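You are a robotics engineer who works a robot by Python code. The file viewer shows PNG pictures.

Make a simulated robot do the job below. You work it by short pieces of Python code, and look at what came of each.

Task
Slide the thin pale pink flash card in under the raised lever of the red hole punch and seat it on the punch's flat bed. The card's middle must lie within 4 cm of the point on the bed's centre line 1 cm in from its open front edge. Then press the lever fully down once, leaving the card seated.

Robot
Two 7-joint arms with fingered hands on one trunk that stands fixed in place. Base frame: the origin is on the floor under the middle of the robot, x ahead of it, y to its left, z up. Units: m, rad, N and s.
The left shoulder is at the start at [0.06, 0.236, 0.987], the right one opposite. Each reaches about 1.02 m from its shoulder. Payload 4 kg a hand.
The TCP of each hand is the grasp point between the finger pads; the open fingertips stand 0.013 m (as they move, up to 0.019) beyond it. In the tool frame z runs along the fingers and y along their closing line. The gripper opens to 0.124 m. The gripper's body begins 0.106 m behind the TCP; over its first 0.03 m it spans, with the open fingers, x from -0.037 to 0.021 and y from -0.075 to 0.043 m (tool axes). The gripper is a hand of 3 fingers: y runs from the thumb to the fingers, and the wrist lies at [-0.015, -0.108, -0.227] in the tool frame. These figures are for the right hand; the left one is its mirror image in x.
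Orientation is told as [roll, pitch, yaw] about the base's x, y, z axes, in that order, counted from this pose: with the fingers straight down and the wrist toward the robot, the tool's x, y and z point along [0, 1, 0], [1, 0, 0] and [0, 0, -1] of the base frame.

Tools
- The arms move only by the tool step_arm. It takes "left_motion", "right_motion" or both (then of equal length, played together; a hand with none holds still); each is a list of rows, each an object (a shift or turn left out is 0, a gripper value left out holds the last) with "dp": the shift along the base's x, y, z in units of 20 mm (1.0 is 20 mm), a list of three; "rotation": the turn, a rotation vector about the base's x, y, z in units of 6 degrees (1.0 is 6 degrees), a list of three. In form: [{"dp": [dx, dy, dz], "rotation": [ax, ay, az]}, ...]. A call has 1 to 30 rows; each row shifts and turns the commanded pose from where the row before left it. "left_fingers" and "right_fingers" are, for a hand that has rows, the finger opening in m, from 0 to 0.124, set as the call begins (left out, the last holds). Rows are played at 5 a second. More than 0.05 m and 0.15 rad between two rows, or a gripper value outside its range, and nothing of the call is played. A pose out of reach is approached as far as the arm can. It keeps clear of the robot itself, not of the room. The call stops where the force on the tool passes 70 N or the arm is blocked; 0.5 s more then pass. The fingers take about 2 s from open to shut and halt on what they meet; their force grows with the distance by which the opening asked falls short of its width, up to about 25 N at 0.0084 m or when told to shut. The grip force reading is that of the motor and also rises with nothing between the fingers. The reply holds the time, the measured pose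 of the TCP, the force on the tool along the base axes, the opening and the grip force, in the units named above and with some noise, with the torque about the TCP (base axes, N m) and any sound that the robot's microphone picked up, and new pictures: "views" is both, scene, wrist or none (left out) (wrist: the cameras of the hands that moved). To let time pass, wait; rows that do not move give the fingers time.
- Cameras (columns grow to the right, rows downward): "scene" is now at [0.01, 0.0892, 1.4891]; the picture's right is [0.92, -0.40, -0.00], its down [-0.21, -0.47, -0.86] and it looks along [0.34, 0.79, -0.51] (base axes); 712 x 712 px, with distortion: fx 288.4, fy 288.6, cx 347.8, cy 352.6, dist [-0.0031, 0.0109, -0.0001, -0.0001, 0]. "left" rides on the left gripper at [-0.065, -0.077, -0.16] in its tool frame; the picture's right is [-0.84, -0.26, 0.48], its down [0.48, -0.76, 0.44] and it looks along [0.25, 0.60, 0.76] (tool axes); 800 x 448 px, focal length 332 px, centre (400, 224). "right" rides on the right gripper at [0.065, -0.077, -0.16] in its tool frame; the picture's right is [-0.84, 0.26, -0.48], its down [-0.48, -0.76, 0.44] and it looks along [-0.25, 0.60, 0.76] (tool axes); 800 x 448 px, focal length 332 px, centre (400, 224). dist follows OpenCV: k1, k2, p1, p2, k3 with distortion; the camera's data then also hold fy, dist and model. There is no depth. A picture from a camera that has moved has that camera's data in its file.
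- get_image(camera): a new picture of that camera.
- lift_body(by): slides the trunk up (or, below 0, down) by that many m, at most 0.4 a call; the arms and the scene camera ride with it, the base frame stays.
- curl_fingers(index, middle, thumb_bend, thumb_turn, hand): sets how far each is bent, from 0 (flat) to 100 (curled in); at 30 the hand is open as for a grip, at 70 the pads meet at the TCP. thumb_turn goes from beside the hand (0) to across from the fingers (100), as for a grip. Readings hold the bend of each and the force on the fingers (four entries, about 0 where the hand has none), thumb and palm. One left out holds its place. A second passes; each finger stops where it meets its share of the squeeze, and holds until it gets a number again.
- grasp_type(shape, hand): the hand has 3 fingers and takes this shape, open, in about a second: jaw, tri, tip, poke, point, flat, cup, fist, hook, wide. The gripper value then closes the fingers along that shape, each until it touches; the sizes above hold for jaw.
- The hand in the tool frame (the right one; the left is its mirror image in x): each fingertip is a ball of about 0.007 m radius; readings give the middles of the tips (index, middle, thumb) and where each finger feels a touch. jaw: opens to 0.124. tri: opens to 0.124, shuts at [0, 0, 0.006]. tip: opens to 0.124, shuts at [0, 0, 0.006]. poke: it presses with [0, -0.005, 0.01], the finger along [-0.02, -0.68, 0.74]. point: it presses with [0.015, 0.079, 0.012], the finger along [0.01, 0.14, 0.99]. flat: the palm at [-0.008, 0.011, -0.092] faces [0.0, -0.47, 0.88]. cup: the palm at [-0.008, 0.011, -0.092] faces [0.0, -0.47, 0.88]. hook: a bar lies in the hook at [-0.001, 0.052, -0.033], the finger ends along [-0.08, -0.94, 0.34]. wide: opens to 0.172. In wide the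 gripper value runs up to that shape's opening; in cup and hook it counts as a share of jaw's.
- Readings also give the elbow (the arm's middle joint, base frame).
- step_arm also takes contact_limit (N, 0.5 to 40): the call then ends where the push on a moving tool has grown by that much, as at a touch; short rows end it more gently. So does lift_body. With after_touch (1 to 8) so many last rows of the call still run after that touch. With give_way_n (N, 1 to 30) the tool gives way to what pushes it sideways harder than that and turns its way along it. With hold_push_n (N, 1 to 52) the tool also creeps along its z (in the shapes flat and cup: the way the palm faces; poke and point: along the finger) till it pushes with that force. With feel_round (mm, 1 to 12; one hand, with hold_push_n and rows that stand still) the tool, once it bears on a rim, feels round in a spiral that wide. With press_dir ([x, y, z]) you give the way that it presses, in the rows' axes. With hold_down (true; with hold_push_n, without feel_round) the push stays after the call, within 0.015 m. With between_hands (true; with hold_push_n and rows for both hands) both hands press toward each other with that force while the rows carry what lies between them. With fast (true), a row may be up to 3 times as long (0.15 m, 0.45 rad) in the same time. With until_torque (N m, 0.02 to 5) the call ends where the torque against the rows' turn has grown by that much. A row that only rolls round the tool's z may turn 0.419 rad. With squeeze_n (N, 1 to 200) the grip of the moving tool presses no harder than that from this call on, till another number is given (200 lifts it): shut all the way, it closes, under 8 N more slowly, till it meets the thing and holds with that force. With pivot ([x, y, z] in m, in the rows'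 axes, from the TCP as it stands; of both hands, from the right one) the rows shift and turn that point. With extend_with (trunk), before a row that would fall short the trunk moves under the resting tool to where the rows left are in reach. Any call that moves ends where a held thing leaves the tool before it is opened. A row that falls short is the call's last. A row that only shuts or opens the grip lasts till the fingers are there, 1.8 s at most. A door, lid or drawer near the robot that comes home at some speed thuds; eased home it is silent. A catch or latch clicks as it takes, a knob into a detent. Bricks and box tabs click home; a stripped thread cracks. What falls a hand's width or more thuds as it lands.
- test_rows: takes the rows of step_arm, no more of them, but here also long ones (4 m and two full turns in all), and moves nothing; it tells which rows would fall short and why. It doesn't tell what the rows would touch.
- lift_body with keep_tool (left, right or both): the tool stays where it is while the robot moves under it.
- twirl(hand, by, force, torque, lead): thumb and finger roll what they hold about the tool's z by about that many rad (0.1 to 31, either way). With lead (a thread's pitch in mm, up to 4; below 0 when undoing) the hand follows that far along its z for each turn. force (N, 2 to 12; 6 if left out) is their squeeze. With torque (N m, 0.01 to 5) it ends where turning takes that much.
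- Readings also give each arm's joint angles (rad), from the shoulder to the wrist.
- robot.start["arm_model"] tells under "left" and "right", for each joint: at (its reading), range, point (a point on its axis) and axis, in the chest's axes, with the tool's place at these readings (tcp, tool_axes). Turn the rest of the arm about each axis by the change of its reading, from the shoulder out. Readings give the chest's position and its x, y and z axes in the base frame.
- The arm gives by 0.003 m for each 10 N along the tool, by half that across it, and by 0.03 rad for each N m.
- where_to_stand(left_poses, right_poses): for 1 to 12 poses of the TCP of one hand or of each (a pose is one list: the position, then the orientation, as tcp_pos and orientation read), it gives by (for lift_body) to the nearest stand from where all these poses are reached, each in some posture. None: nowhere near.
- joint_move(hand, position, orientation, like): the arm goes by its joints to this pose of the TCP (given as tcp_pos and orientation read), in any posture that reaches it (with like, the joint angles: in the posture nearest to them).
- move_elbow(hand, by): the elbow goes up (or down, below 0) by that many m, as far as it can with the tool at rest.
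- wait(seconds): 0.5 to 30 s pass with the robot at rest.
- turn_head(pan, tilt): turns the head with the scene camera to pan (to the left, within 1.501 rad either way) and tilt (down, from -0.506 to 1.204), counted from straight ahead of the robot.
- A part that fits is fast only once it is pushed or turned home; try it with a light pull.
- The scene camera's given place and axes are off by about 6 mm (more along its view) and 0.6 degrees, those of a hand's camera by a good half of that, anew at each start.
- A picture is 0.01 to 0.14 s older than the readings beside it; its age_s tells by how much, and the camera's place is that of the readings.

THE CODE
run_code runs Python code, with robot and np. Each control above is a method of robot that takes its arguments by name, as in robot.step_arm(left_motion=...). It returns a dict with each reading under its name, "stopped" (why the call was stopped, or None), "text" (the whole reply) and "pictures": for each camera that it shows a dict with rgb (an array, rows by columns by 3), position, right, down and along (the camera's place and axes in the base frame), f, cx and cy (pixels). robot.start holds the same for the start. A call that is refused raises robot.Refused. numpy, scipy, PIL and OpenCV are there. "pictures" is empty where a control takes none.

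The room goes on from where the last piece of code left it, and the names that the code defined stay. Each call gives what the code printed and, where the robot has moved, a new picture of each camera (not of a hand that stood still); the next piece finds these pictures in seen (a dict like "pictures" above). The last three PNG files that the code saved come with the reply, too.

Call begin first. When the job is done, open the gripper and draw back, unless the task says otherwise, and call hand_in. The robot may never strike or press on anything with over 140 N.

Request:
begin()

```text
The code runs in /workdir/runs/start0.
time_s: 0.0
left_tcp_pos: [0.4068, 0.5965, 0.9774]
left_orientation: [0.001, 0.002, -0.001]
left_force: [0.0, -0.4, 0.2]
left_moment: [-0.02, -0.02, 0.01]
left_gripper_width: 0.1234
left_grip_force: 0.0
left_shape: jaw
left_bend: [30.0, 30.0, 30.0, 98.0]
left_finger forces: [0.1, 0.0, 0.0, 0.1, 0.0, 0.1]
left_fingertips: [[-0.0078, 0.0688, 0.0055], [0.0088, 0.0692, 0.0059], [0.0002, -0.0691, 0.0017]]
left_joint angles: [0.74, -0.108, -0.11, 1.958, 0.438, 0.661, -1.232]
left_elbow: [0.0502, 0.3744, 1.3606]
right_tcp_pos: [0.622, 0.1003, 1.0181]
right_orientation: [-0.002, 0.001, 0.0]
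right_force: [1.0, 0.1, 0.6]
right_moment: [0.0, 0.01, -0.01]
right_gripper_width: 0.1237
right_grip_force: 0.1
right_shape: jaw
right_bend: [30.0, 30.0, 30.0, 98.0]
right_finger forces: [0.1, 0.1, 0.0, 0.1, 0.1, 0.0]
right_fingertips: [[0.0081, 0.0698, 0.0052], [-0.009, 0.0687, 0.0039], [-0.0005, -0.0692, 0.002]]
right_joint angles: [-0.712, 0.621, -0.003, 1.517, -0.892, 0.878, 1.141]
right_elbow: [0.261, -0.176, 1.3279]
trunk travel left (down, up): [-0.35, 0.24]
chest position: [0.0006, 0.0017, 0.9865]
chest axes: [[1.0, -0.0002, -0.0014], [0.0002, 1.0, -0.0013], [0.0014, 0.0013, 1.0]]
head pan, tilt: [1.161, 0.538]
at 0 s; pictures: scene, right, left
```

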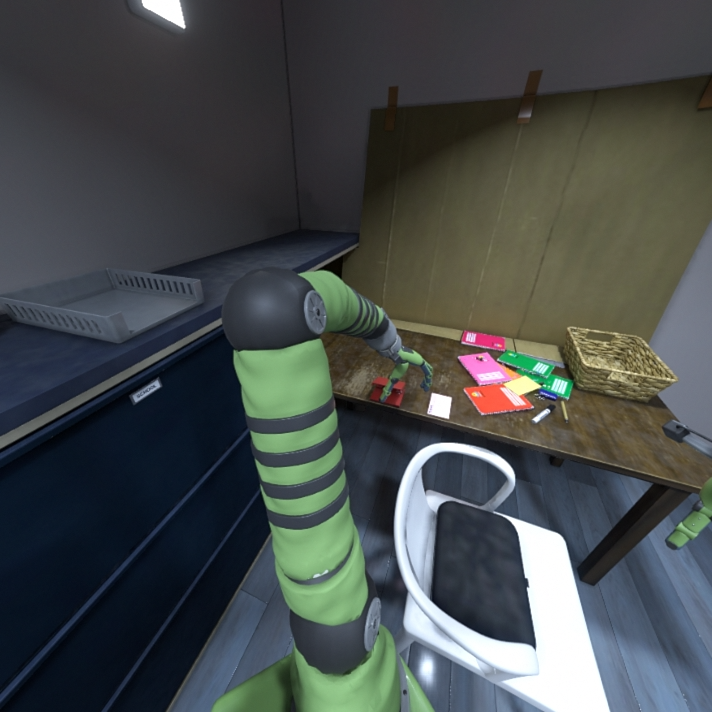

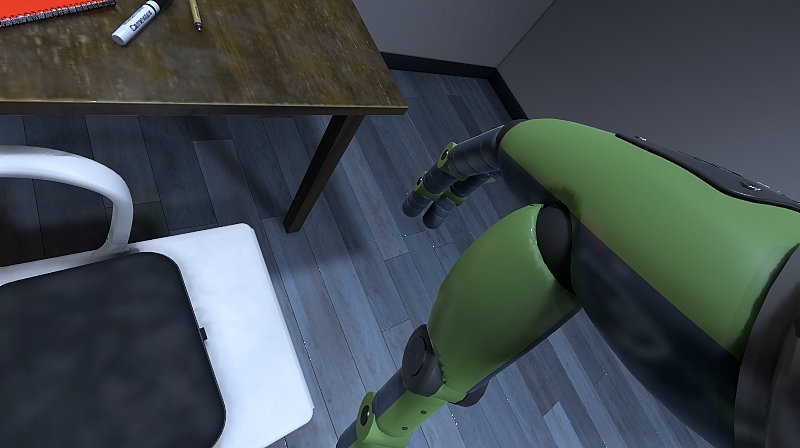

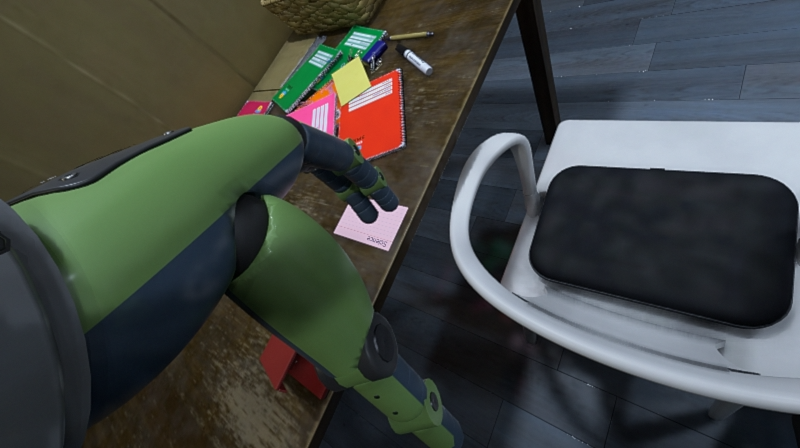

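```python
import numpy as np, cv2
from PIL import Image
s=robot.start
print(s.keys())
for k,v in s['pictures'].items():
    print(k,{a:(b if a!='rgb' else b.shape) for a,b in v.items()})
print(s['arm_model'])
def crop(p,x0,y0,x1,y1,sc,name):
    im=Image.fromarray(p['rgb']).crop((x0,y0,x1,y1)).resize((int((x1-x0)*sc),int((y1-y0)*sc)),Image.BICUBIC); im.save(name)
crop(s['pictures']['scene'],330,310,590,450,4,'a.png')
crop(s['pictures']['left'],200,150,500,448,3,'b.png')
```

```text
dict_keys(['stopped', 'text', 'time_s', 'left_tcp_pos', 'left_orientation', 'left_force', 'left_moment', 'left_gripper_width', 'left_grip_force', 'left_shape', 'left_bend', 'left_finger forces', 'left_fingertips', 'left_joint angles', 'left_elbow', 'right_tcp_pos', 'right_orientation', 'right_force', 'right_moment', 'right_gripper_width', 'right_grip_force', 'right_shape', 'right_bend', 'right_finger forces', 'right_fingertips', 'right_joint angles', 'right_elbow', 'trunk travel left (down, up)', 'chest position', 'chest axes', 'head pan, tilt', 'pictures', 'arm_model'])
scene {'position': array([0.01  , 0.0892, 1.4891]), 'right': array([ 9.172e-01, -3.983e-01, -7.000e-04]), 'down': array([-0.2051, -0.4708, -0.8581]), 'along': array([ 0.3415,  0.7872, -0.5135]), 'f': 288.4, 'cx': 347.8, 'cy': 352.6, 'fy': 288.6, 'dist': array([-0.0031,  0.0109, -0.0001, -0.0001,  0.    ]), 'model': 'radial', 'age_s': 0.022, 'rgb': (712, 712, 3)}
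right {'position': array([0.5457, 0.1654, 1.179 ]), 'right': array([ 0.2565, -0.8368,  0.4837]), 'down': array([-0.7605, -0.4835, -0.4332]), 'along': array([ 0.5965, -0.2567, -0.7605]), 'f': 332.4, 'cx': 400.0, 'cy': 224.0, 'age_s': 0.027, 'rgb': (448, 800, 3)}
left {'position': array([0.3308, 0.5318, 1.1388]), 'right': array([-0.2585, -0.8371, -0.4823]), 'down': array([-0.7597,  0.4845, -0.4338]), 'along': array([ 0.5967,  0.2543, -0.7611]), 'f': 332.4, 'cx': 400.0, 'cy': 224.0, 'age_s': 0.055, 'rgb': (448, 800, 3)}
{'left': {'at': [0.73915, -0.10804, -0.10978, 1.95878, 0.43895, 0.66183, -1.23203], 'range': [[-2.25147, 2.25147], [-1.46608, 2.05949], [-2.56563, 2.56563], [0.03491, 2.56563], [-2.86234, 2.86234], [-2.00713, 2.00713], [-3.00197, 3.00197]], 'point': [[0.0589, 0.1755, -0.1611], [0.0587, 0.2343, 0.0007], [0.049, 0.2666, 0.1151], [0.0523, 0.3712, 0.376], [0.135, 0.461, 0.3485], [0.2963, 0.6077, 0.221], [0.3385, 0.6079, 0.1652]], 'axis': [[-0.0013, 0.3417, 0.9398], [-0.6733, 0.6946, -0.2534], [0.081, -0.2714, -0.9591], [-0.7498, 0.6174, -0.238], [-0.6386, -0.5808, 0.5049], [-0.7524, 0.3334, -0.5681], [-0.603, -0.0017, 0.7977]], 'slides': [False, False, False, False, False, False, False], 'tcp': [0.4042, 0.5931, -0.0056], 'tool_axes': [[-0.0002, 1.0, 0.002], [1.0, 0.0002, 0.0015], [0.0015, 0.002, -1.0]]}, 'right': {'at': [-0.71175, 0.62169, -0.00367, 1.51704, -0.89117, 0.87703, 1.14145], 'range': [[-2.25147, 2.25147], [-1.46608, 2.05949], [-2.56563, 2.56563], [0.03491, 2.56563], [-2.86234, 2.86234], [-2.00713, 2.00713], [-3.00197, 3.00197]], 'point': [[0.0589, -0.1777, -0.1615], [0.0587, -0.2369, 0.0001], [0.1111, -0.2277, 0.1068], [0.2578, -0.1788, 0.3415], [0.35, -0.0941, 0.3398], [0.5119, 0.0826, 0.2601], [0.5541, 0.0827, 0.2042]], 'axis': [[0.0013, 0.3441, -0.9389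], [-0.6535, 0.711, 0.2597], [0.4398, 0.0774, 0.8947], [-0.6512, 0.7135, 0.2584], [0.6411, 0.6995, -0.3157], [-0.7251, 0.4174, -0.5477], [0.6032, 0.0013, -0.7976]], 'slides': [False, False, False, False, False, False, False], 'tcp': [0.6199, 0.0981, 0.0336], 'tool_axes': [[0.0002, 1.0, 0.0017], [1.0, -0.0002, 0.0017], [0.0017, 0.0017, -1.0]]}}
at 0 s; pictures: a.png, b.png
```

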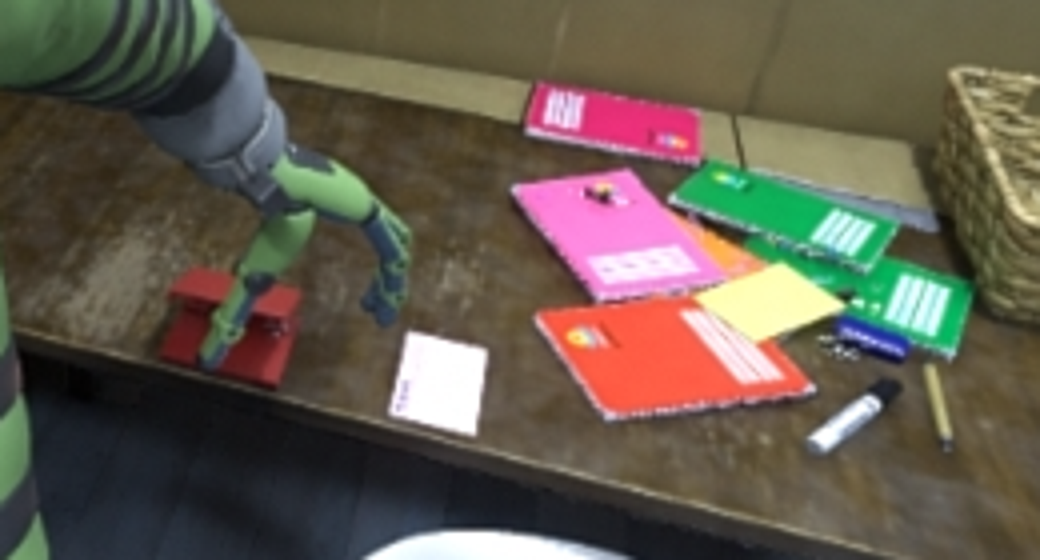

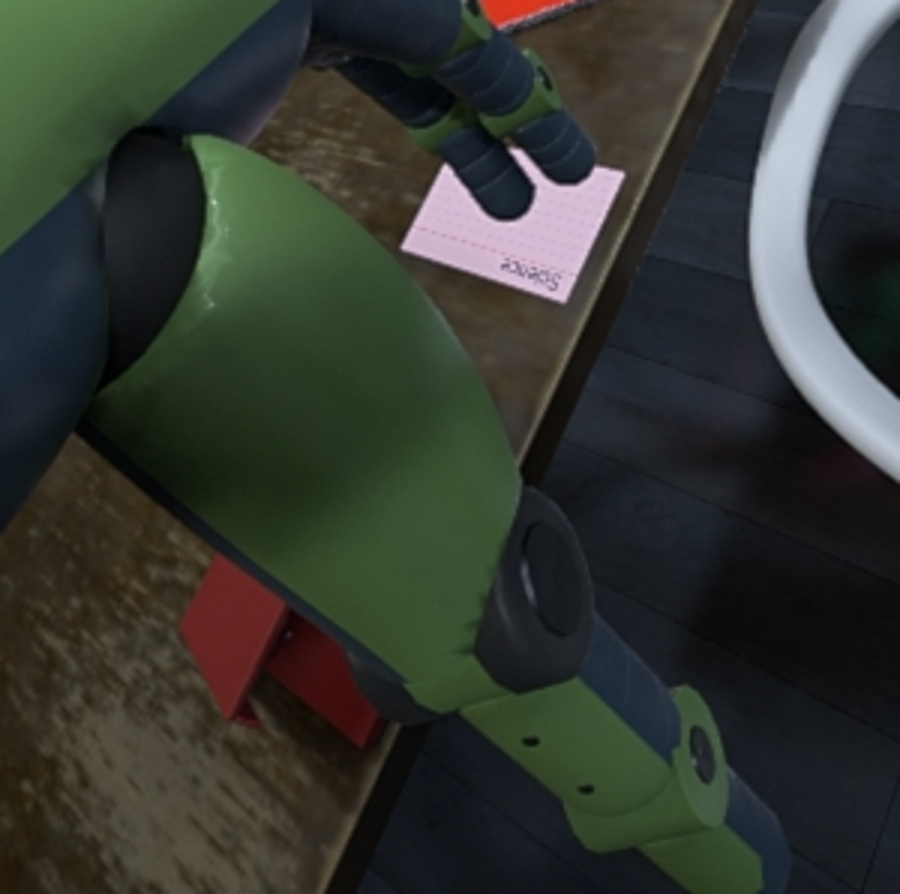

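```python
from scipy.spatial.transform import Rotation as Rot
np.set_printoptions(precision=4,suppress=True)
def ray(p,u,v):
    fy=p.get('fy',p['f'])
    x=(u-p['cx'])/p['f']; y=(v-p['cy'])/fy
    if 'dist' in p:
        K=np.array([[p['f'],0,p['cx']],[0,fy,p['cy']],[0,0,1]])
        x,y=cv2.undistortPoints(np.array([[[u,v]]],float),K,np.array(p['dist'])).ravel()
    d=np.array(p['right'])*x+np.array(p['down'])*y+np.array(p['along'])
    return np.array(p['position']),d/np.linalg.norm(d)
def proj(p,P):
    d=np.array(P)-p['position']; x=d@p['right']; y=d@p['down']; z=d@p['along']
    x/=z;y/=z
    if 'dist' in p:
        k=p['dist']; r2=x*x+y*y; f=1+k[0]*r2+k[1]*r2*r2
        x,y=x*f+2*k[2]*x*y+k[3]*(r2+2*x*x),y*f+k[2]*(r2+2*y*y)+2*k[3]*x*y
    return np.array([p['cx']+p['f']*x,p['cy']+p.get('fy',p['f'])*y])
def onz(p,u,v,z):
    o,d=ray(p,u,v); return o+d*(z-o[2])/d[2]
def tri(obs):
    A=np.zeros((3,3));b=np.zeros(3);R=[]
    for p,u,v in obs:
        o,d=ray(p,u,v);M=np.eye(3)-np.outer(d,d);A+=M;b+=M@o;R.append((o,M))
    P=np.linalg.solve(A,b)
    return P,np.array([np.linalg.norm(M@(P-o)) for o,M in R])
S0=s['pictures']['scene'];L0=s['pictures']['left'];R0=s['pictures']['right']
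sc=lambda u,v:(S0,330+u/4-.5,310+v/4-.5)
lf=lambda u,v:(L0,200+u/3-.5,150+v/3-.5)
print(tri([sc(388,415),lf(566,303)]))
print(tri([sc(408,331),lf(401,247)]))
print(tri([sc(475,434),lf(625,172)]))
print(tri([sc(160,358),lf(366,747)]))
print(tri([sc(167,292),lf(226,718)]))
print(tri([sc(815,390),(L0,401,69)]))
print(tri([sc(606,420),(L0,405,146)]))
```

```text
(array([0.5728, 0.6783, 0.7849]), array([0.0049, 0.0049]))
(array([0.6342, 0.7414, 0.8116]), array([0.0019, 0.0019]))
(array([0.627 , 0.6311, 0.782 ]), array([0.0026, 0.0026]))
(array([0.4428, 0.8561, 0.7473]), array([0.0081, 0.0081]))
(array([0.4682, 0.8967, 0.7907]), array([0.008, 0.008]))
(array([0.9375, 0.549 , 0.7839]), array([0.0025, 0.0025]))
(array([0.7447, 0.6005, 0.7796]), array([0.0011, 0.0011]))
at 0 s; pictures: none, as the robot has not moved
```

```python
print(tri([(S0,701,489),(R0,408,108)]))
print(tri([(S0,566,421),(R0,200,30)]))
print(tri([(S0,534,421),(R0,118,39)]), tri([(S0,534,421),(L0,429,71),(R0,118,39)]))
for z in (0.74,0.76,0.78):
    print(z)
    print(' card',[onz(*lf(*q),z) for q in [(566,303),(401,247),(625,172)]])
    print(' card S',[onz(*sc(*q),z) for q in [(388,415),(408,331),(475,434),(488,347)]])
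    print(' punch S',[onz(*sc(*q),z) for q in [(160,362),(277,390)]])
    print(' edge',onz(L0,520,0,z),onz(L0,306,447,z),onz(R0,0,101,z),onz(R0,408,108,z))
```

```text
(array([0.7532, 0.1391, 1.0108]), array([0.0209, 0.0209]))
(array([1.101 , 0.5004, 0.6871]), array([0.0085, 0.0085]))
(array([0.9473, 0.5294, 0.7218]), array([0.0075, 0.0075])) (array([0.9163, 0.5074, 0.7533]), array([0.0103, 0.0033, 0.009 ]))
0.74
 card [array([0.6102, 0.6971, 0.74  ]), array([0.7038, 0.7885, 0.74  ]), array([0.6657, 0.6432, 0.74  ])]
 card S [array([0.6023, 0.7146, 0.74  ]), array([0.6974, 0.8089, 0.74  ]), array([0.66  , 0.6621, 0.74  ]), array([0.7554, 0.7558, 0.74  ])]
 punch S [array([0.4413, 0.8673, 0.74  ]), array([0.5256, 0.7858, 0.74  ])]
 edge [0.9606 0.2995 0.74  ] [0.4005 0.8872 0.74  ] [0.7571 0.5104 0.74  ] [1.1833 0.086  0.74  ]
0.76
 card [array([0.5961, 0.6888, 0.76  ]), array([0.6851, 0.7756, 0.76  ]), array([0.6489, 0.6376, 0.76  ])]
 card S [array([0.5864, 0.6979, 0.76  ]), array([0.679 , 0.7897, 0.76  ]), array([0.6427, 0.6468, 0.76  ]), array([0.7355, 0.738 , 0.76  ])]
 punch S [array([0.4298, 0.8466, 0.76  ]), array([0.5119, 0.7672, 0.76  ])]
 edge [0.9291 0.3112 0.76  ] [0.397  0.8694 0.76  ] [0.7474 0.4947 0.76  ] [1.1543 0.0896 0.76  ]
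0.78
 card [array([0.5821, 0.6805, 0.78  ]), array([0.6664, 0.7627, 0.78  ]), array([0.6321, 0.632 , 0.78  ])]
 card S [array([0.5706, 0.6812, 0.78  ]), array([0.6607, 0.7705, 0.78  ]), array([0.6253, 0.6315, 0.78  ]), array([0.7156, 0.7202, 0.78  ])]
 punch S [array([0.4183, 0.8258, 0.78  ]), array([0.4981, 0.7486, 0.78  ])]
 edge [0.8975 0.3228 0.78  ] [0.3935 0.8515 0.78  ] [0.7378 0.479  0.78  ] [1.1252 0.0932 0.78  ]
at 0 s; pictures: none, as the robot has not moved
```

```python
print('counter base',onz(S0,165,710,0),onz(S0,268,540,0))
for z in (0.9,1.0,1.1):
    print(z,'counter top edge',onz(S0,0,436,z),onz(S0,220,320,z),onz(S0,358,243,z))
for z in (0.65,0.7,0.75,0.8):
    print(z,'chair S',[onz(S0,*q,z)[:2] for q in [(455,447),(408,480),(402,560),(440,635),(530,665)]])
    print(z,'chair L',[onz(L0,*q,z)[:2] for q in [(505,140),(465,190),(462,250),(560,335),(790,410)]])
print('table back',onz(S0,330,333,.76),onz(S0,460,340,.76))
```

```text
counter base [-0.4422  0.5387  0.    ] [-0.0527  0.9129  0.    ]
0.9 counter top edge [-0.6146  0.9656  0.9   ] [-0.0491  1.5283  0.9   ] [1.4288 3.0782 0.9   ]
1.0 counter top edge [-0.5085  0.8169  1.    ] [-0.0391  1.284   1.    ] [1.188  2.5708 1.    ]
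1.1 counter top edge [-0.4025  0.6681  1.1   ] [-0.0291  1.0397  1.1   ] [0.9471 2.0634 1.1   ]
0.65 chair S [array([0.6599, 0.6015]), array([0.426 , 0.5556]), array([0.2823, 0.3675]), array([0.28  , 0.2163]), array([0.4176, 0.1131])]
0.65 chair L [array([0.7607, 0.4512]), array([0.7068, 0.5565]), array([0.6009, 0.6069]), array([0.4247, 0.5374]), array([0.2898, 0.3896])]
0.7 chair S [array([0.6212, 0.5709]), array([0.4012, 0.5278]), array([0.266 , 0.3509]), array([0.2639, 0.2087]), array([0.3933, 0.1117])]
0.7 chair L [array([0.7168, 0.4594]), array([0.6683, 0.554 ]), array([0.5733, 0.5993]), array([0.4151, 0.5369]), array([0.294 , 0.4041])]
0.75 chair S [array([0.5825, 0.5404]), array([0.3764, 0.5   ]), array([0.2498, 0.3343]), array([0.2479, 0.2012]), array([0.369 , 0.1103])]
0.75 chair L [array([0.6728, 0.4677]), array([0.6299, 0.5515]), array([0.5457, 0.5916]), array([0.4055, 0.5363]), array([0.2982, 0.4187])]
0.8 chair S [array([0.5438, 0.5099]), array([0.3516, 0.4722]), array([0.2336, 0.3177]), array([0.2318, 0.1936]), array([0.3447, 0.1089])]
0.8 chair L [array([0.6288, 0.4759]), array([0.5914, 0.5489]), array([0.518 , 0.5839]), array([0.3959, 0.5357]), array([0.3024, 0.4332])]
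table back [0.4886 1.4407 0.76  ] [1.0928 1.0884 0.76  ]
at 0 s; pictures: none, as the robot has not moved
```

```python
R00=np.array([[0,1,0],[1,0,0],[0,0,-1.]]).T
def Rof(o): return Rot.from_euler('xyz',o).as_matrix()@R00
def ori(R): return Rot.from_matrix(R@R00.T).as_euler('xyz')
last=s
def pose(h='left',r=None):
    r=r or last
    return np.array(r[h+'_tcp_pos']),Rof(r[h+'_orientation'])
def rows_to(p0,Ra,p1,Rb,step=0.03,ang=0.1,nmin=1):
    rv=Rot.from_matrix(Rb@Ra.T).as_rotvec(); d=np.array(p1)-p0
    n=int(max(nmin,np.ceil(np.linalg.norm(d)/step),np.ceil(np.linalg.norm(rv)/ang)))
    return [{'dp':list(map(float,d/n/0.02)),'rotation':list(map(float,rv/n/np.radians(6)))} for _ in range(n)]
def rep(r,h='left'):
    print('t',r['time_s'],'stop',r['stopped'],'pos',r[h+'_tcp_pos'],'ori',r[h+'_orientation'],'F',r[h+'_force'],'M',r[h+'_moment'],'w',r[h+'_gripper_width'],'ff',r[h+'_finger forces'],'elb',r[h+'_elbow'])
def go(p,R=None,h='left',step=0.03,ang=0.1,quiet=False,**kw):
    global last
    p0,Ra=pose(h)
    if R is None: R=Ra
    rows=rows_to(p0,Ra,p,R,step,ang)
    while rows:
        last=robot.step_arm(**{h+'_motion':rows[:30]},**kw); rows=rows[30:]
        if last['stopped']: break
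    if not quiet: rep(last,h)
    return last
def test(p,R,h='left'):
    p0,Ra=pose(h)
    r=robot.test_rows(**{h+'_motion':rows_to(p0,Ra,p,R,0.05,0.15)[:30]}); print(r['text'])
def pic(c):
    r=robot.get_image(camera=c)
    return r['pictures'][c]
test([0.37,0.88,0.96],Rof([0,0,0.785]))
r=go([0.37,0.88,0.96],Rof([0,0,0.785]))
print(r['text'])
```

```text
every row is in reach
left fingertips at the last pose, as now bent (base frame): [[0.424, 0.921, 0.957], [0.412, 0.933, 0.957], [0.321, 0.829, 0.96]]
t 3.4 stop None pos [0.3695, 0.8794, 0.9606] ori [-0.002, -0.003, 0.783] F [-0.4, 0.2, 0.0] M [0.02, -0.02, -0.02] w 0.1234 ff [0.1, 0.1, 0.1, 0.0, 0.1, 0.0] elb [0.1487, 0.4802, 1.2906]
time_s: 3.4
left_tcp_pos: [0.3695, 0.8794, 0.9606]
left_orientation: [-0.002, -0.003, 0.783]
left_force: [-0.4, 0.2, 0.0]
left_moment: [0.02, -0.02, -0.02]
left_gripper_width: 0.1234
left_grip_force: 0.0
left_shape: jaw
left_bend: [30.0, 30.0, 30.0, 98.0]
left_finger forces: [0.1, 0.1, 0.1, 0.0, 0.1, 0.0]
left_fingertips: [[-0.0078, 0.0688, 0.0055], [0.0088, 0.0692, 0.0059], [0.0002, -0.0691, 0.0017]]
left_joint angles: [0.871, 0.293, -0.353, 1.354, 0.398, 0.616, -0.682]
left_elbow: [0.1487, 0.4802, 1.2906]
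right_tcp_pos: [0.6217, 0.1008, 1.0182]
right_orientation: [-0.002, 0.001, 0.0]
right_force: [0.2, 0.7, -0.2]
right_moment: [0.02, -0.02, 0.0]
right_gripper_width: 0.1237
right_grip_force: 0.2
right_shape: jaw
right_bend: [30.0, 30.0, 30.0, 98.0]
right_finger forces: [0.1, 0.1, 0.1, 0.1, 0.0, 0.0]
right_fingertips: [[0.0081, 0.0698, 0.0052], [-0.009, 0.0687, 0.0039], [-0.0005, -0.0692, 0.002]]
right_joint angles: [-0.712, 0.621, -0.003, 1.517, -0.89, 0.878, 1.141]
right_elbow: [0.2584, -0.1785, 1.3272]
left joints allow a turn about the tool's z of: [1.222, -2.269]
trunk travel left (down, up): [-0.35, 0.24]
chest position: [0.0007, 0.0022, 0.9865]
chest axes: [[1.0, 0.0, -0.0015], [0.0, 1.0, -0.0018], [0.0015, 0.0018, 1.0]]
head pan, tilt: [1.161, 0.538]
at 3 s; pictures: scene, left
```

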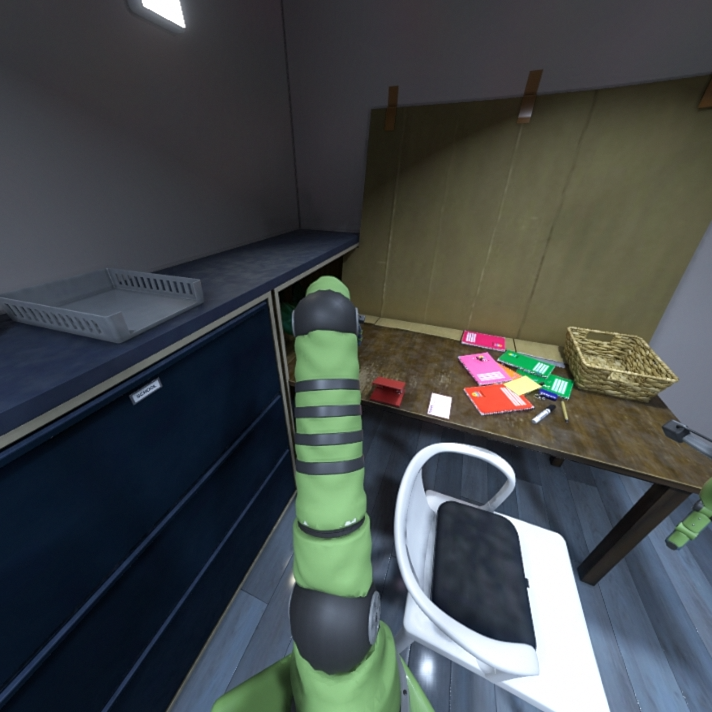

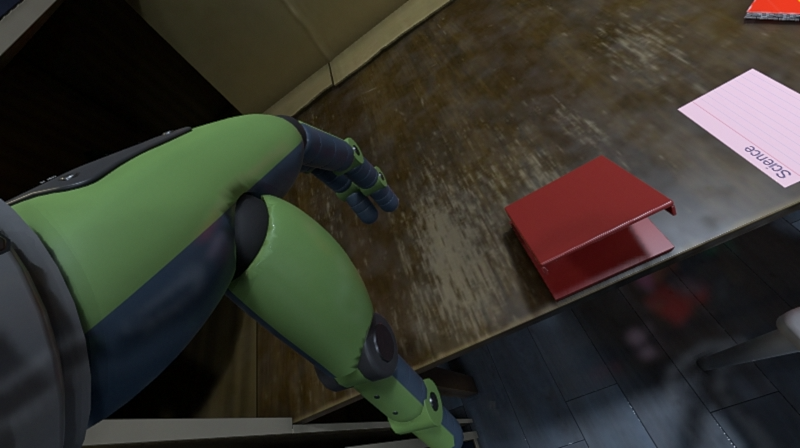

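```python
L1=seen['left'];S1=seen['scene']
crop(L1,480,40,800,320,3.2,'a.png')
def Rt(yaw,pitch,roll=0):
    # yaw about z, pitch: fingers tilted forward (deg); roll about the horizontal heading
    return Rot.from_euler('z',yaw,degrees=True).as_matrix()@Rot.from_euler('x',roll,degrees=True).as_matrix()@Rot.from_euler('y',-pitch,degrees=True).as_matrix()@R00
print(Rt(45,30))
test([0.33,0.83,0.85],Rt(45,30))
r=go([0.33,0.83,0.85],Rt(45,30),contact_limit=10)
```

```text
[[-0.7071  0.6124  0.3536]
 [ 0.7071  0.6124  0.3536]
 [ 0.      0.5    -0.866 ]]
every row is in reach
left fingertips at the last pose, as now bent (base frame): [[0.379, 0.867, 0.882], [0.367, 0.879, 0.882], [0.288, 0.787, 0.816]]
t 9.2 stop None pos [0.3289, 0.8282, 0.8516] ori [0.004, -0.524, 0.785] F [0.2, -0.5, 0.2] M [0.01, 0.03, 0.0] w 0.1234 ff [0.0, 0.0, 0.0, 0.0, 0.0, 0.1] elb [0.0792, 0.4887, 1.2962]
at 9 s; pictures: scene, left, a.png
```

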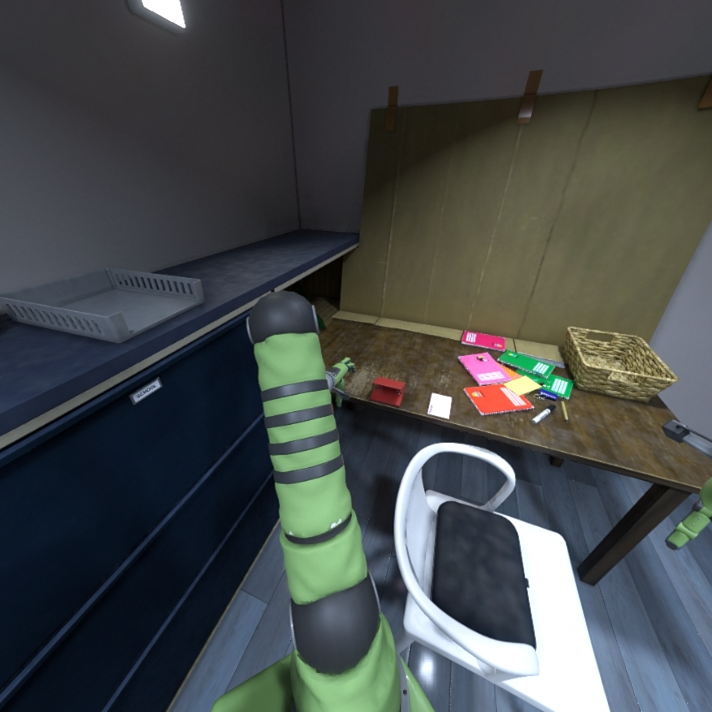

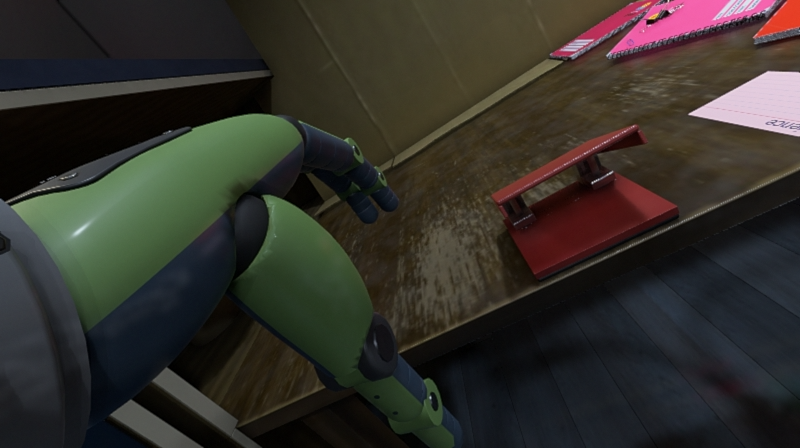

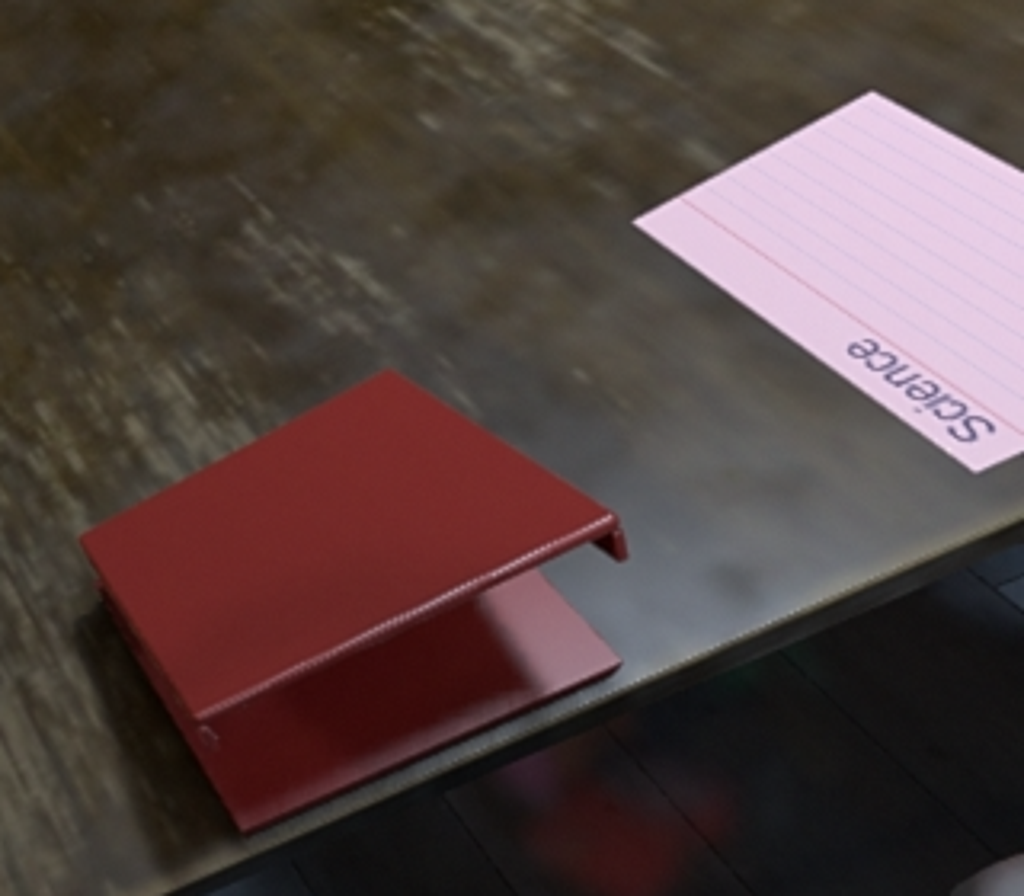

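```python
L2=seen['left']
def cropg(p,x0,y0,x1,y1,sc,name,gamma=0.7):
    a=(255*(p['rgb']/255.)**gamma).astype(np.uint8)
    Image.fromarray(a).crop((x0,y0,x1,y1)).resize((int((x1-x0)*sc),int((y1-y0)*sc)),Image.BICUBIC).save(name)
cropg(L2,480,110,700,300,5,'a.png')
r=go([0.33,0.83,0.90],Rt(45,30))
r=go([0.47,0.70,0.88],Rt(60,35))
```

```text
t 10.1 stop None pos [0.3286, 0.8311, 0.8998] ori [-0.008, -0.525, 0.788] F [-1.1, 0.1, -0.4] M [-0.01, -0.04, 0.01] w 0.1234 ff [0.1, 0.0, 0.0, 0.0, 0.0, 0.1] elb [0.0792, 0.4591, 1.317]
t 16.2 stop None pos [0.4718, 0.6991, 0.8819] ori [0.007, -0.605, 1.049] F [0.3, -0.2, -0.4] M [0.0, 0.01, 0.05] w 0.1234 ff [0.1, 0.1, 0.0, 0.0, 0.0, 0.0] elb [0.4273, 0.1694, 1.1255]
at 16 s; pictures: scene, left, a.png
```

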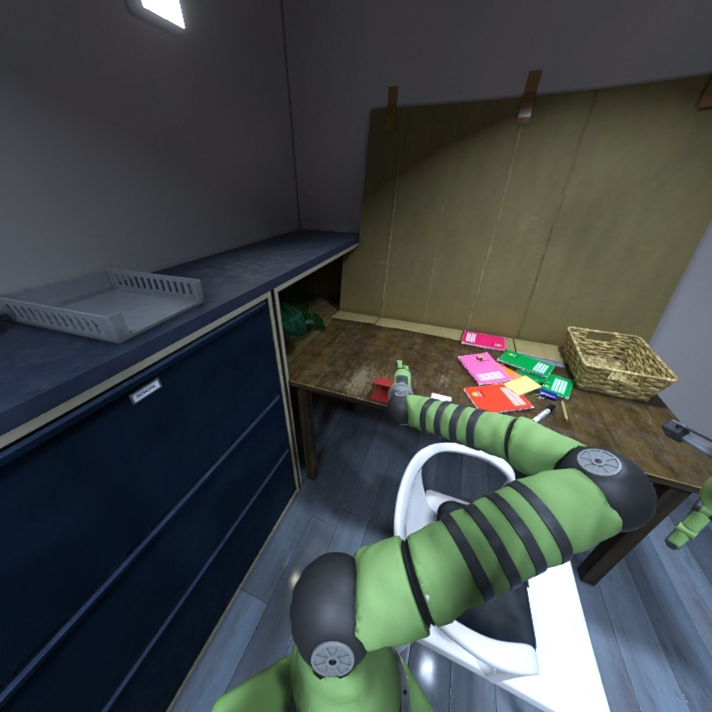

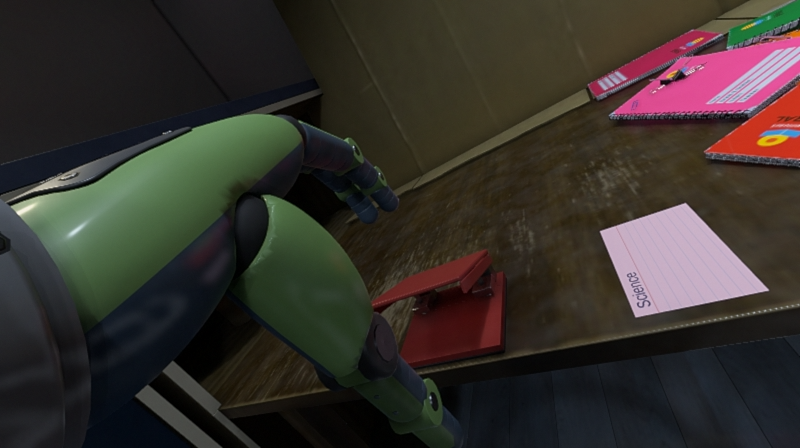

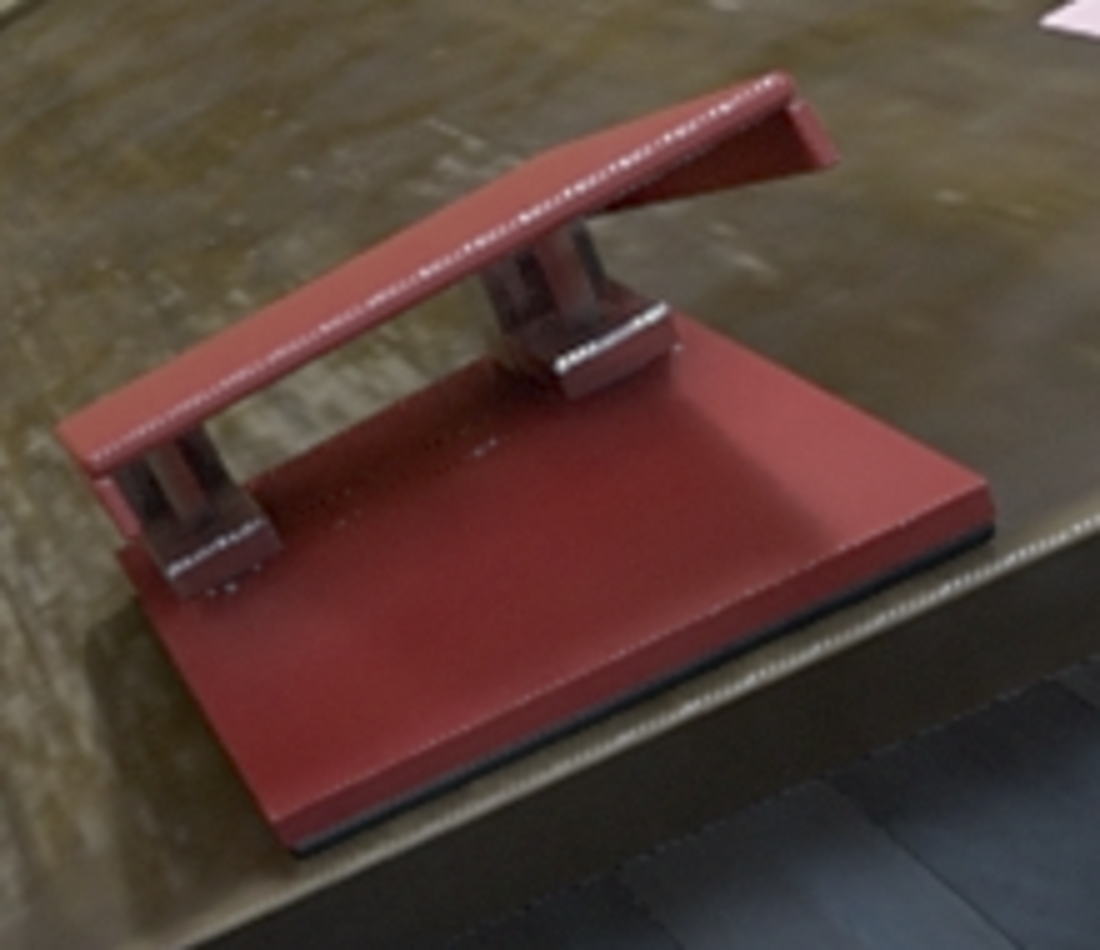

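```python
L3=seen['left']
print(r['left_joint angles'])
cropg(L3,360,235,530,385,6,'a.png')
cropg(L3,580,190,800,350,5,'b.png')
cropg(S1,360,365,470,430,10,'c.png')
```

```text
[-0.386, 1.314, -1.77, 2.251, 2.813, 0.806, -1.749]
at 16 s; pictures: a.png, b.png, c.png
```

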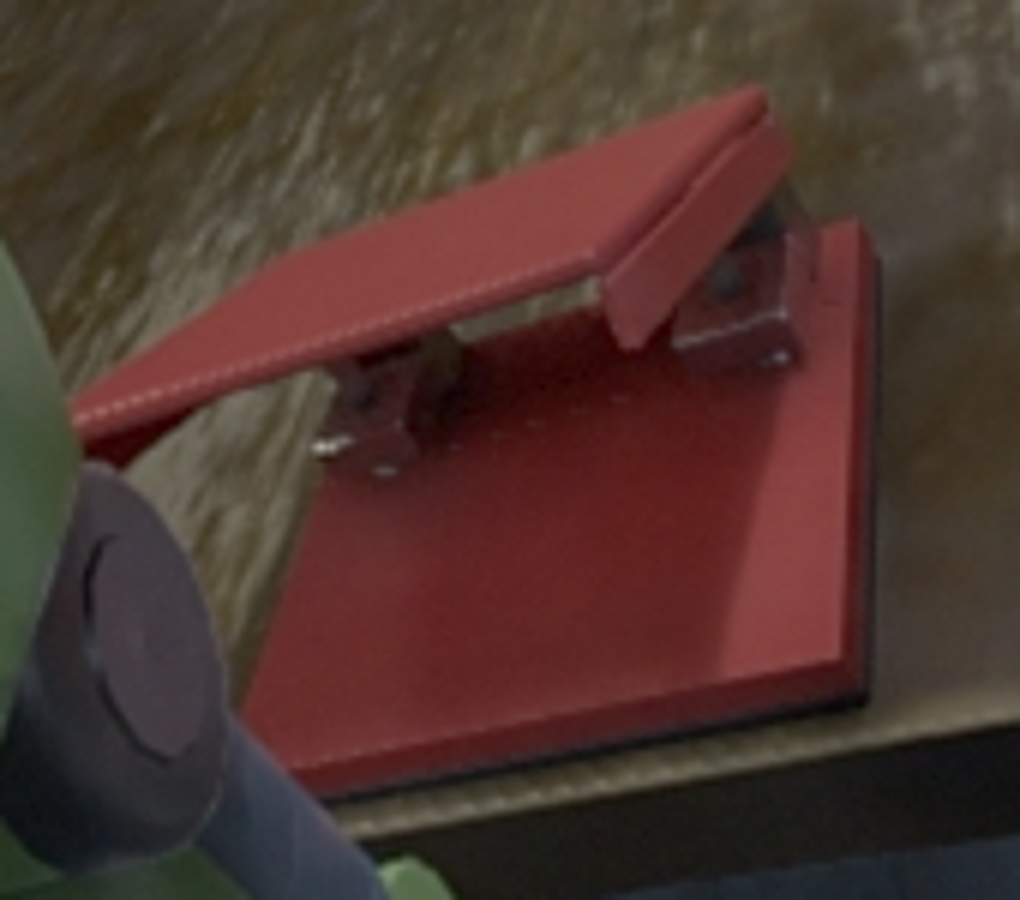

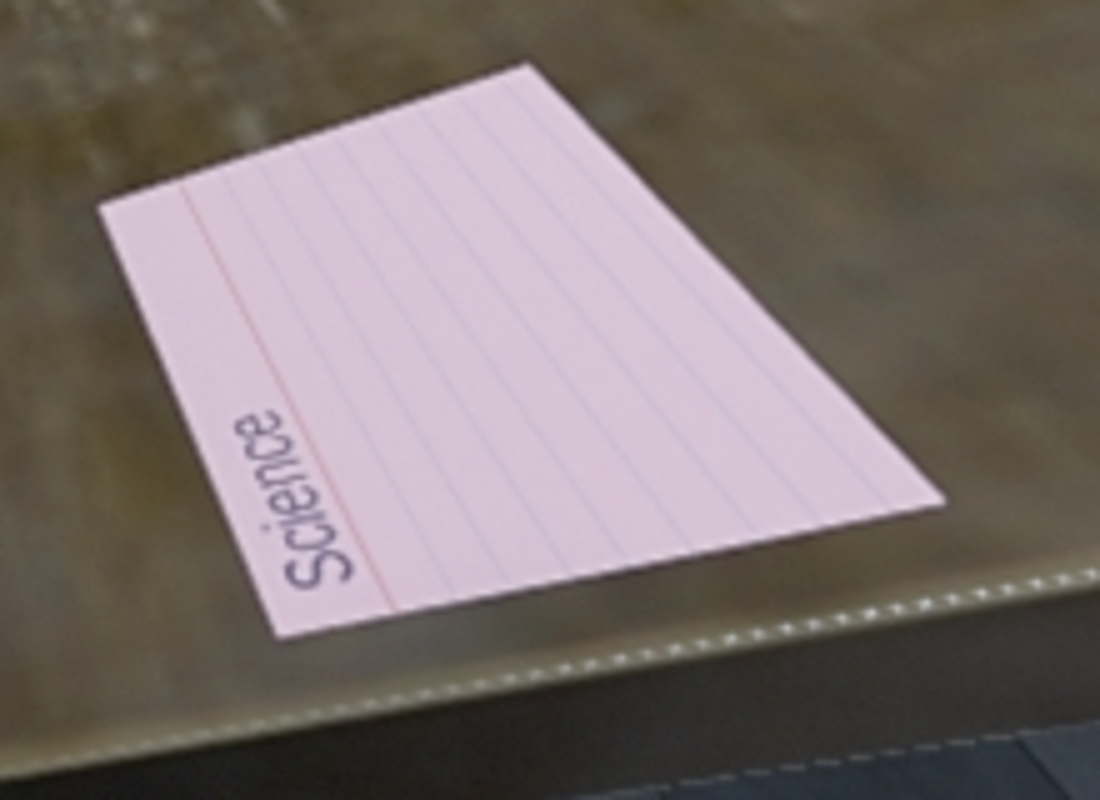

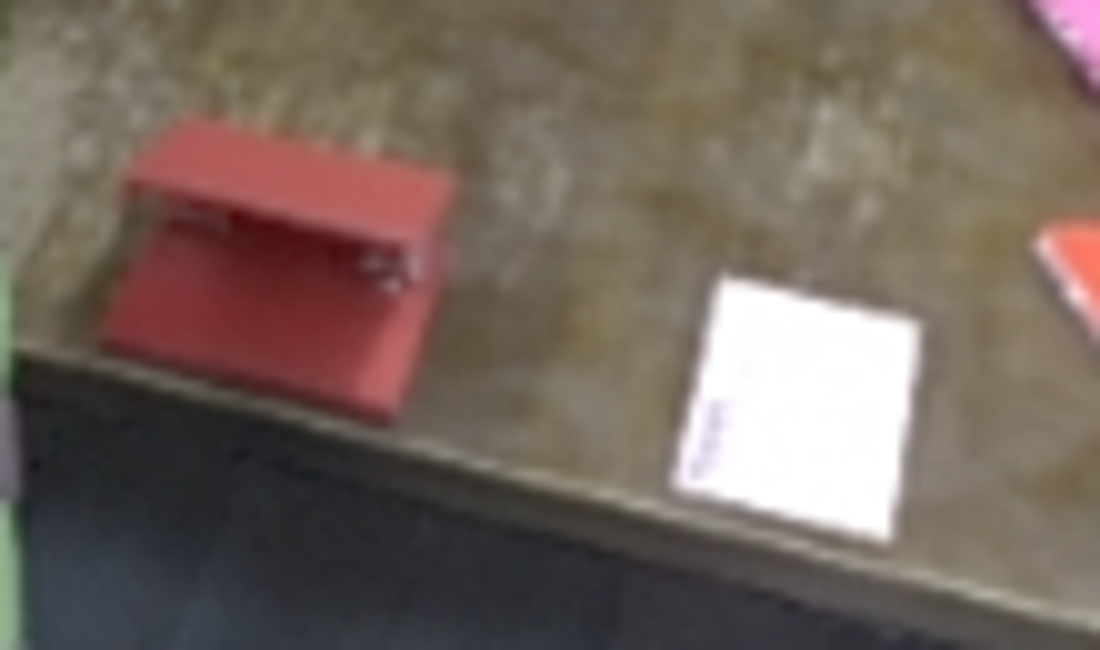

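```python
def mk(p,x0,y0,sc): return lambda u,v:(p,x0+u/sc-.5,y0+v/sc-.5)
a1=mk(L1,480,40,3.2); a2=mk(L2,480,110,5); a3=mk(L3,360,235,6); b3=mk(L3,580,190,5); c1=mk(S1,360,365,10)
feat={
'card NL':[a1(976,473),b3(277,639),lf(566,303)],
'card FL':[a1(633,222),b3(98,207),lf(401,247),a2(1040,22)],
'card FR':[a1(873,91),b3(528,62),(L2,768.5,71)],
'card NR':[b3(947,502),lf(625,172)],
'bed FR':[a1(621,662),a2(985,482),a3(842,657)],
'bed FL':[a1(243,829),a2(275,820)],
'lever FR':[a1(613,513),a2(785,73),a3(597,252)],
'lever FL':[a1(198,716),a2(92,465)],
'lever BR':[a1(390,369),a3(757,87)],
'lever BL':[a1(81,538),a2(56,430)],
'skirt R':[a1(627,558),a2(838,160),a3(635,350)],
'blockR topR':[a2(668,308),a3(783,315)],
'blockR topL':[a2(557,366),a3(672,345)],
'blockL topL':[a2(168,574),a3(315,448)],
'foot FR':[a2(995,536),a3(866,703)],
}
F={}
for k,v in feat.items():
    F[k],e=tri(v); print(k,F[k],e)
```

```text
card NL [0.6041 0.6965 0.7442] [0.0018 0.0014 0.003 ]
card FL [0.6951 0.7867 0.7439] [0.0022 0.0019 0.0043 0.0013]
card FR [0.7464 0.7327 0.7443] [0.0006 0.0015 0.001 ]
card NR [0.6552 0.6409 0.7492] [0.0022 0.0022]
bed FR [0.5219 0.7633 0.7549] [0.0004 0.0006 0.001 ]
bed FL [0.4411 0.8447 0.7538] [0.0004 0.0004]
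lever FR [0.5291 0.7737 0.8258] [0.0002 0.0007 0.0007]
lever FL [0.452  0.8511 0.8236] [0.0005 0.0005]
lever BR [0.5922 0.8372 0.7917] [0.0007 0.0007]
lever BL [0.5145 0.9146 0.7901] [0.0007 0.0007]
skirt R [0.5241 0.769  0.813 ] [0.0001 0.0006 0.0007]
blockR topR [0.5643 0.8157 0.7673] [0.0006 0.0006]
blockR topL [0.5492 0.8306 0.7678] [0.0009 0.0009]
blockL topL [0.4938 0.8888 0.7668] [0.0016 0.0016]
foot FR [0.5217 0.7645 0.7446] [0.001 0.001]
at 16 s; pictures: none, as the robot has not moved
```

```python
n=np.array([0.7097,0.7045,0]);t=np.array([0.7045,-0.7097,0]);ez=np.array([0,0,1.])
def T(P): P=np.array(P); return np.stack([P@n,P@t,P[...,2]],-1)
def B(a,b,z): return a*n+b*t+z*ez
for k in F: print(k,T(F[k]))
print('edge',[T(onz(*q,0.744)) for q in [a2(200,945),a2(1099,525),b3(10,775),b3(1090,577),a1(180,892),a1(1020,530)]])
# top-down rectifications at several heights
def rect(p,z,n0=0.3,n1=1.05,t0=-0.45,t1=0.35,res=0.002):
    nn,tt=np.meshgrid(np.arange(n1,n0,-res),np.arange(t0,t1,res),indexing='ij')
    P=nn[...,None]*n+tt[...,None]*t+z*ez
    d=P-p['position'];zz=d@p['along'];x=d@p['right']/zz;y=d@p['down']/zz
    if 'dist' in p:
        k=p['dist'];r2=x*x+y*y;f=1+k[0]*r2+k[1]*r2*r2;x=x*f;y=y*f
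    u=p['cx']+p['f']*x;v=p['cy']+p.get('fy',p['f'])*y
    u[zz<0]=-10
    return cv2.remap(p['rgb'],u.astype(np.float32),v.astype(np.float32),cv2.INTER_CUBIC)
ims=[]
for z in (0.58,0.62,0.66,0.70,0.74,0.78):
    ims.append(np.stack([rect(p,z).min(2) for p in (S0,L0,R0)],-1))
Image.fromarray(np.vstack([np.hstack(ims[:3]),np.hstack(ims[3:])])).save('a.png')
```

```text
card NL [ 0.9194 -0.0687  0.7442]
card FL [ 1.0475 -0.0686  0.7439]
card FR [1.0459 0.0058 0.7443]
card NR [0.9165 0.0068 0.7492]
bed FR [ 0.9081 -0.1741  0.7549]
bed FL [ 0.9081 -0.2887  0.7538]
lever FR [ 0.9206 -0.1764  0.8258]
lever FL [ 0.9204 -0.2856  0.8236]
lever BR [ 1.0101 -0.1769  0.7917]
lever BL [ 1.0095 -0.2866  0.7901]
skirt R [ 0.9137 -0.1765  0.813 ]
blockR topR [ 0.9752 -0.1814  0.7673]
blockR topL [ 0.9749 -0.2025  0.7678]
blockL topL [ 0.9766 -0.2829  0.7668]
foot FR [ 0.9088 -0.175   0.7446]
edge [array([ 0.8992, -0.3102,  0.744 ]), array([ 0.9007, -0.1653,  0.744 ]), array([ 0.9032, -0.1111,  0.744 ]), array([0.9036, 0.0117, 0.744 ]), array([ 0.9008, -0.3152,  0.744 ]), array([ 0.9001, -0.0756,  0.744 ])]
at 16 s; pictures: a.png
```

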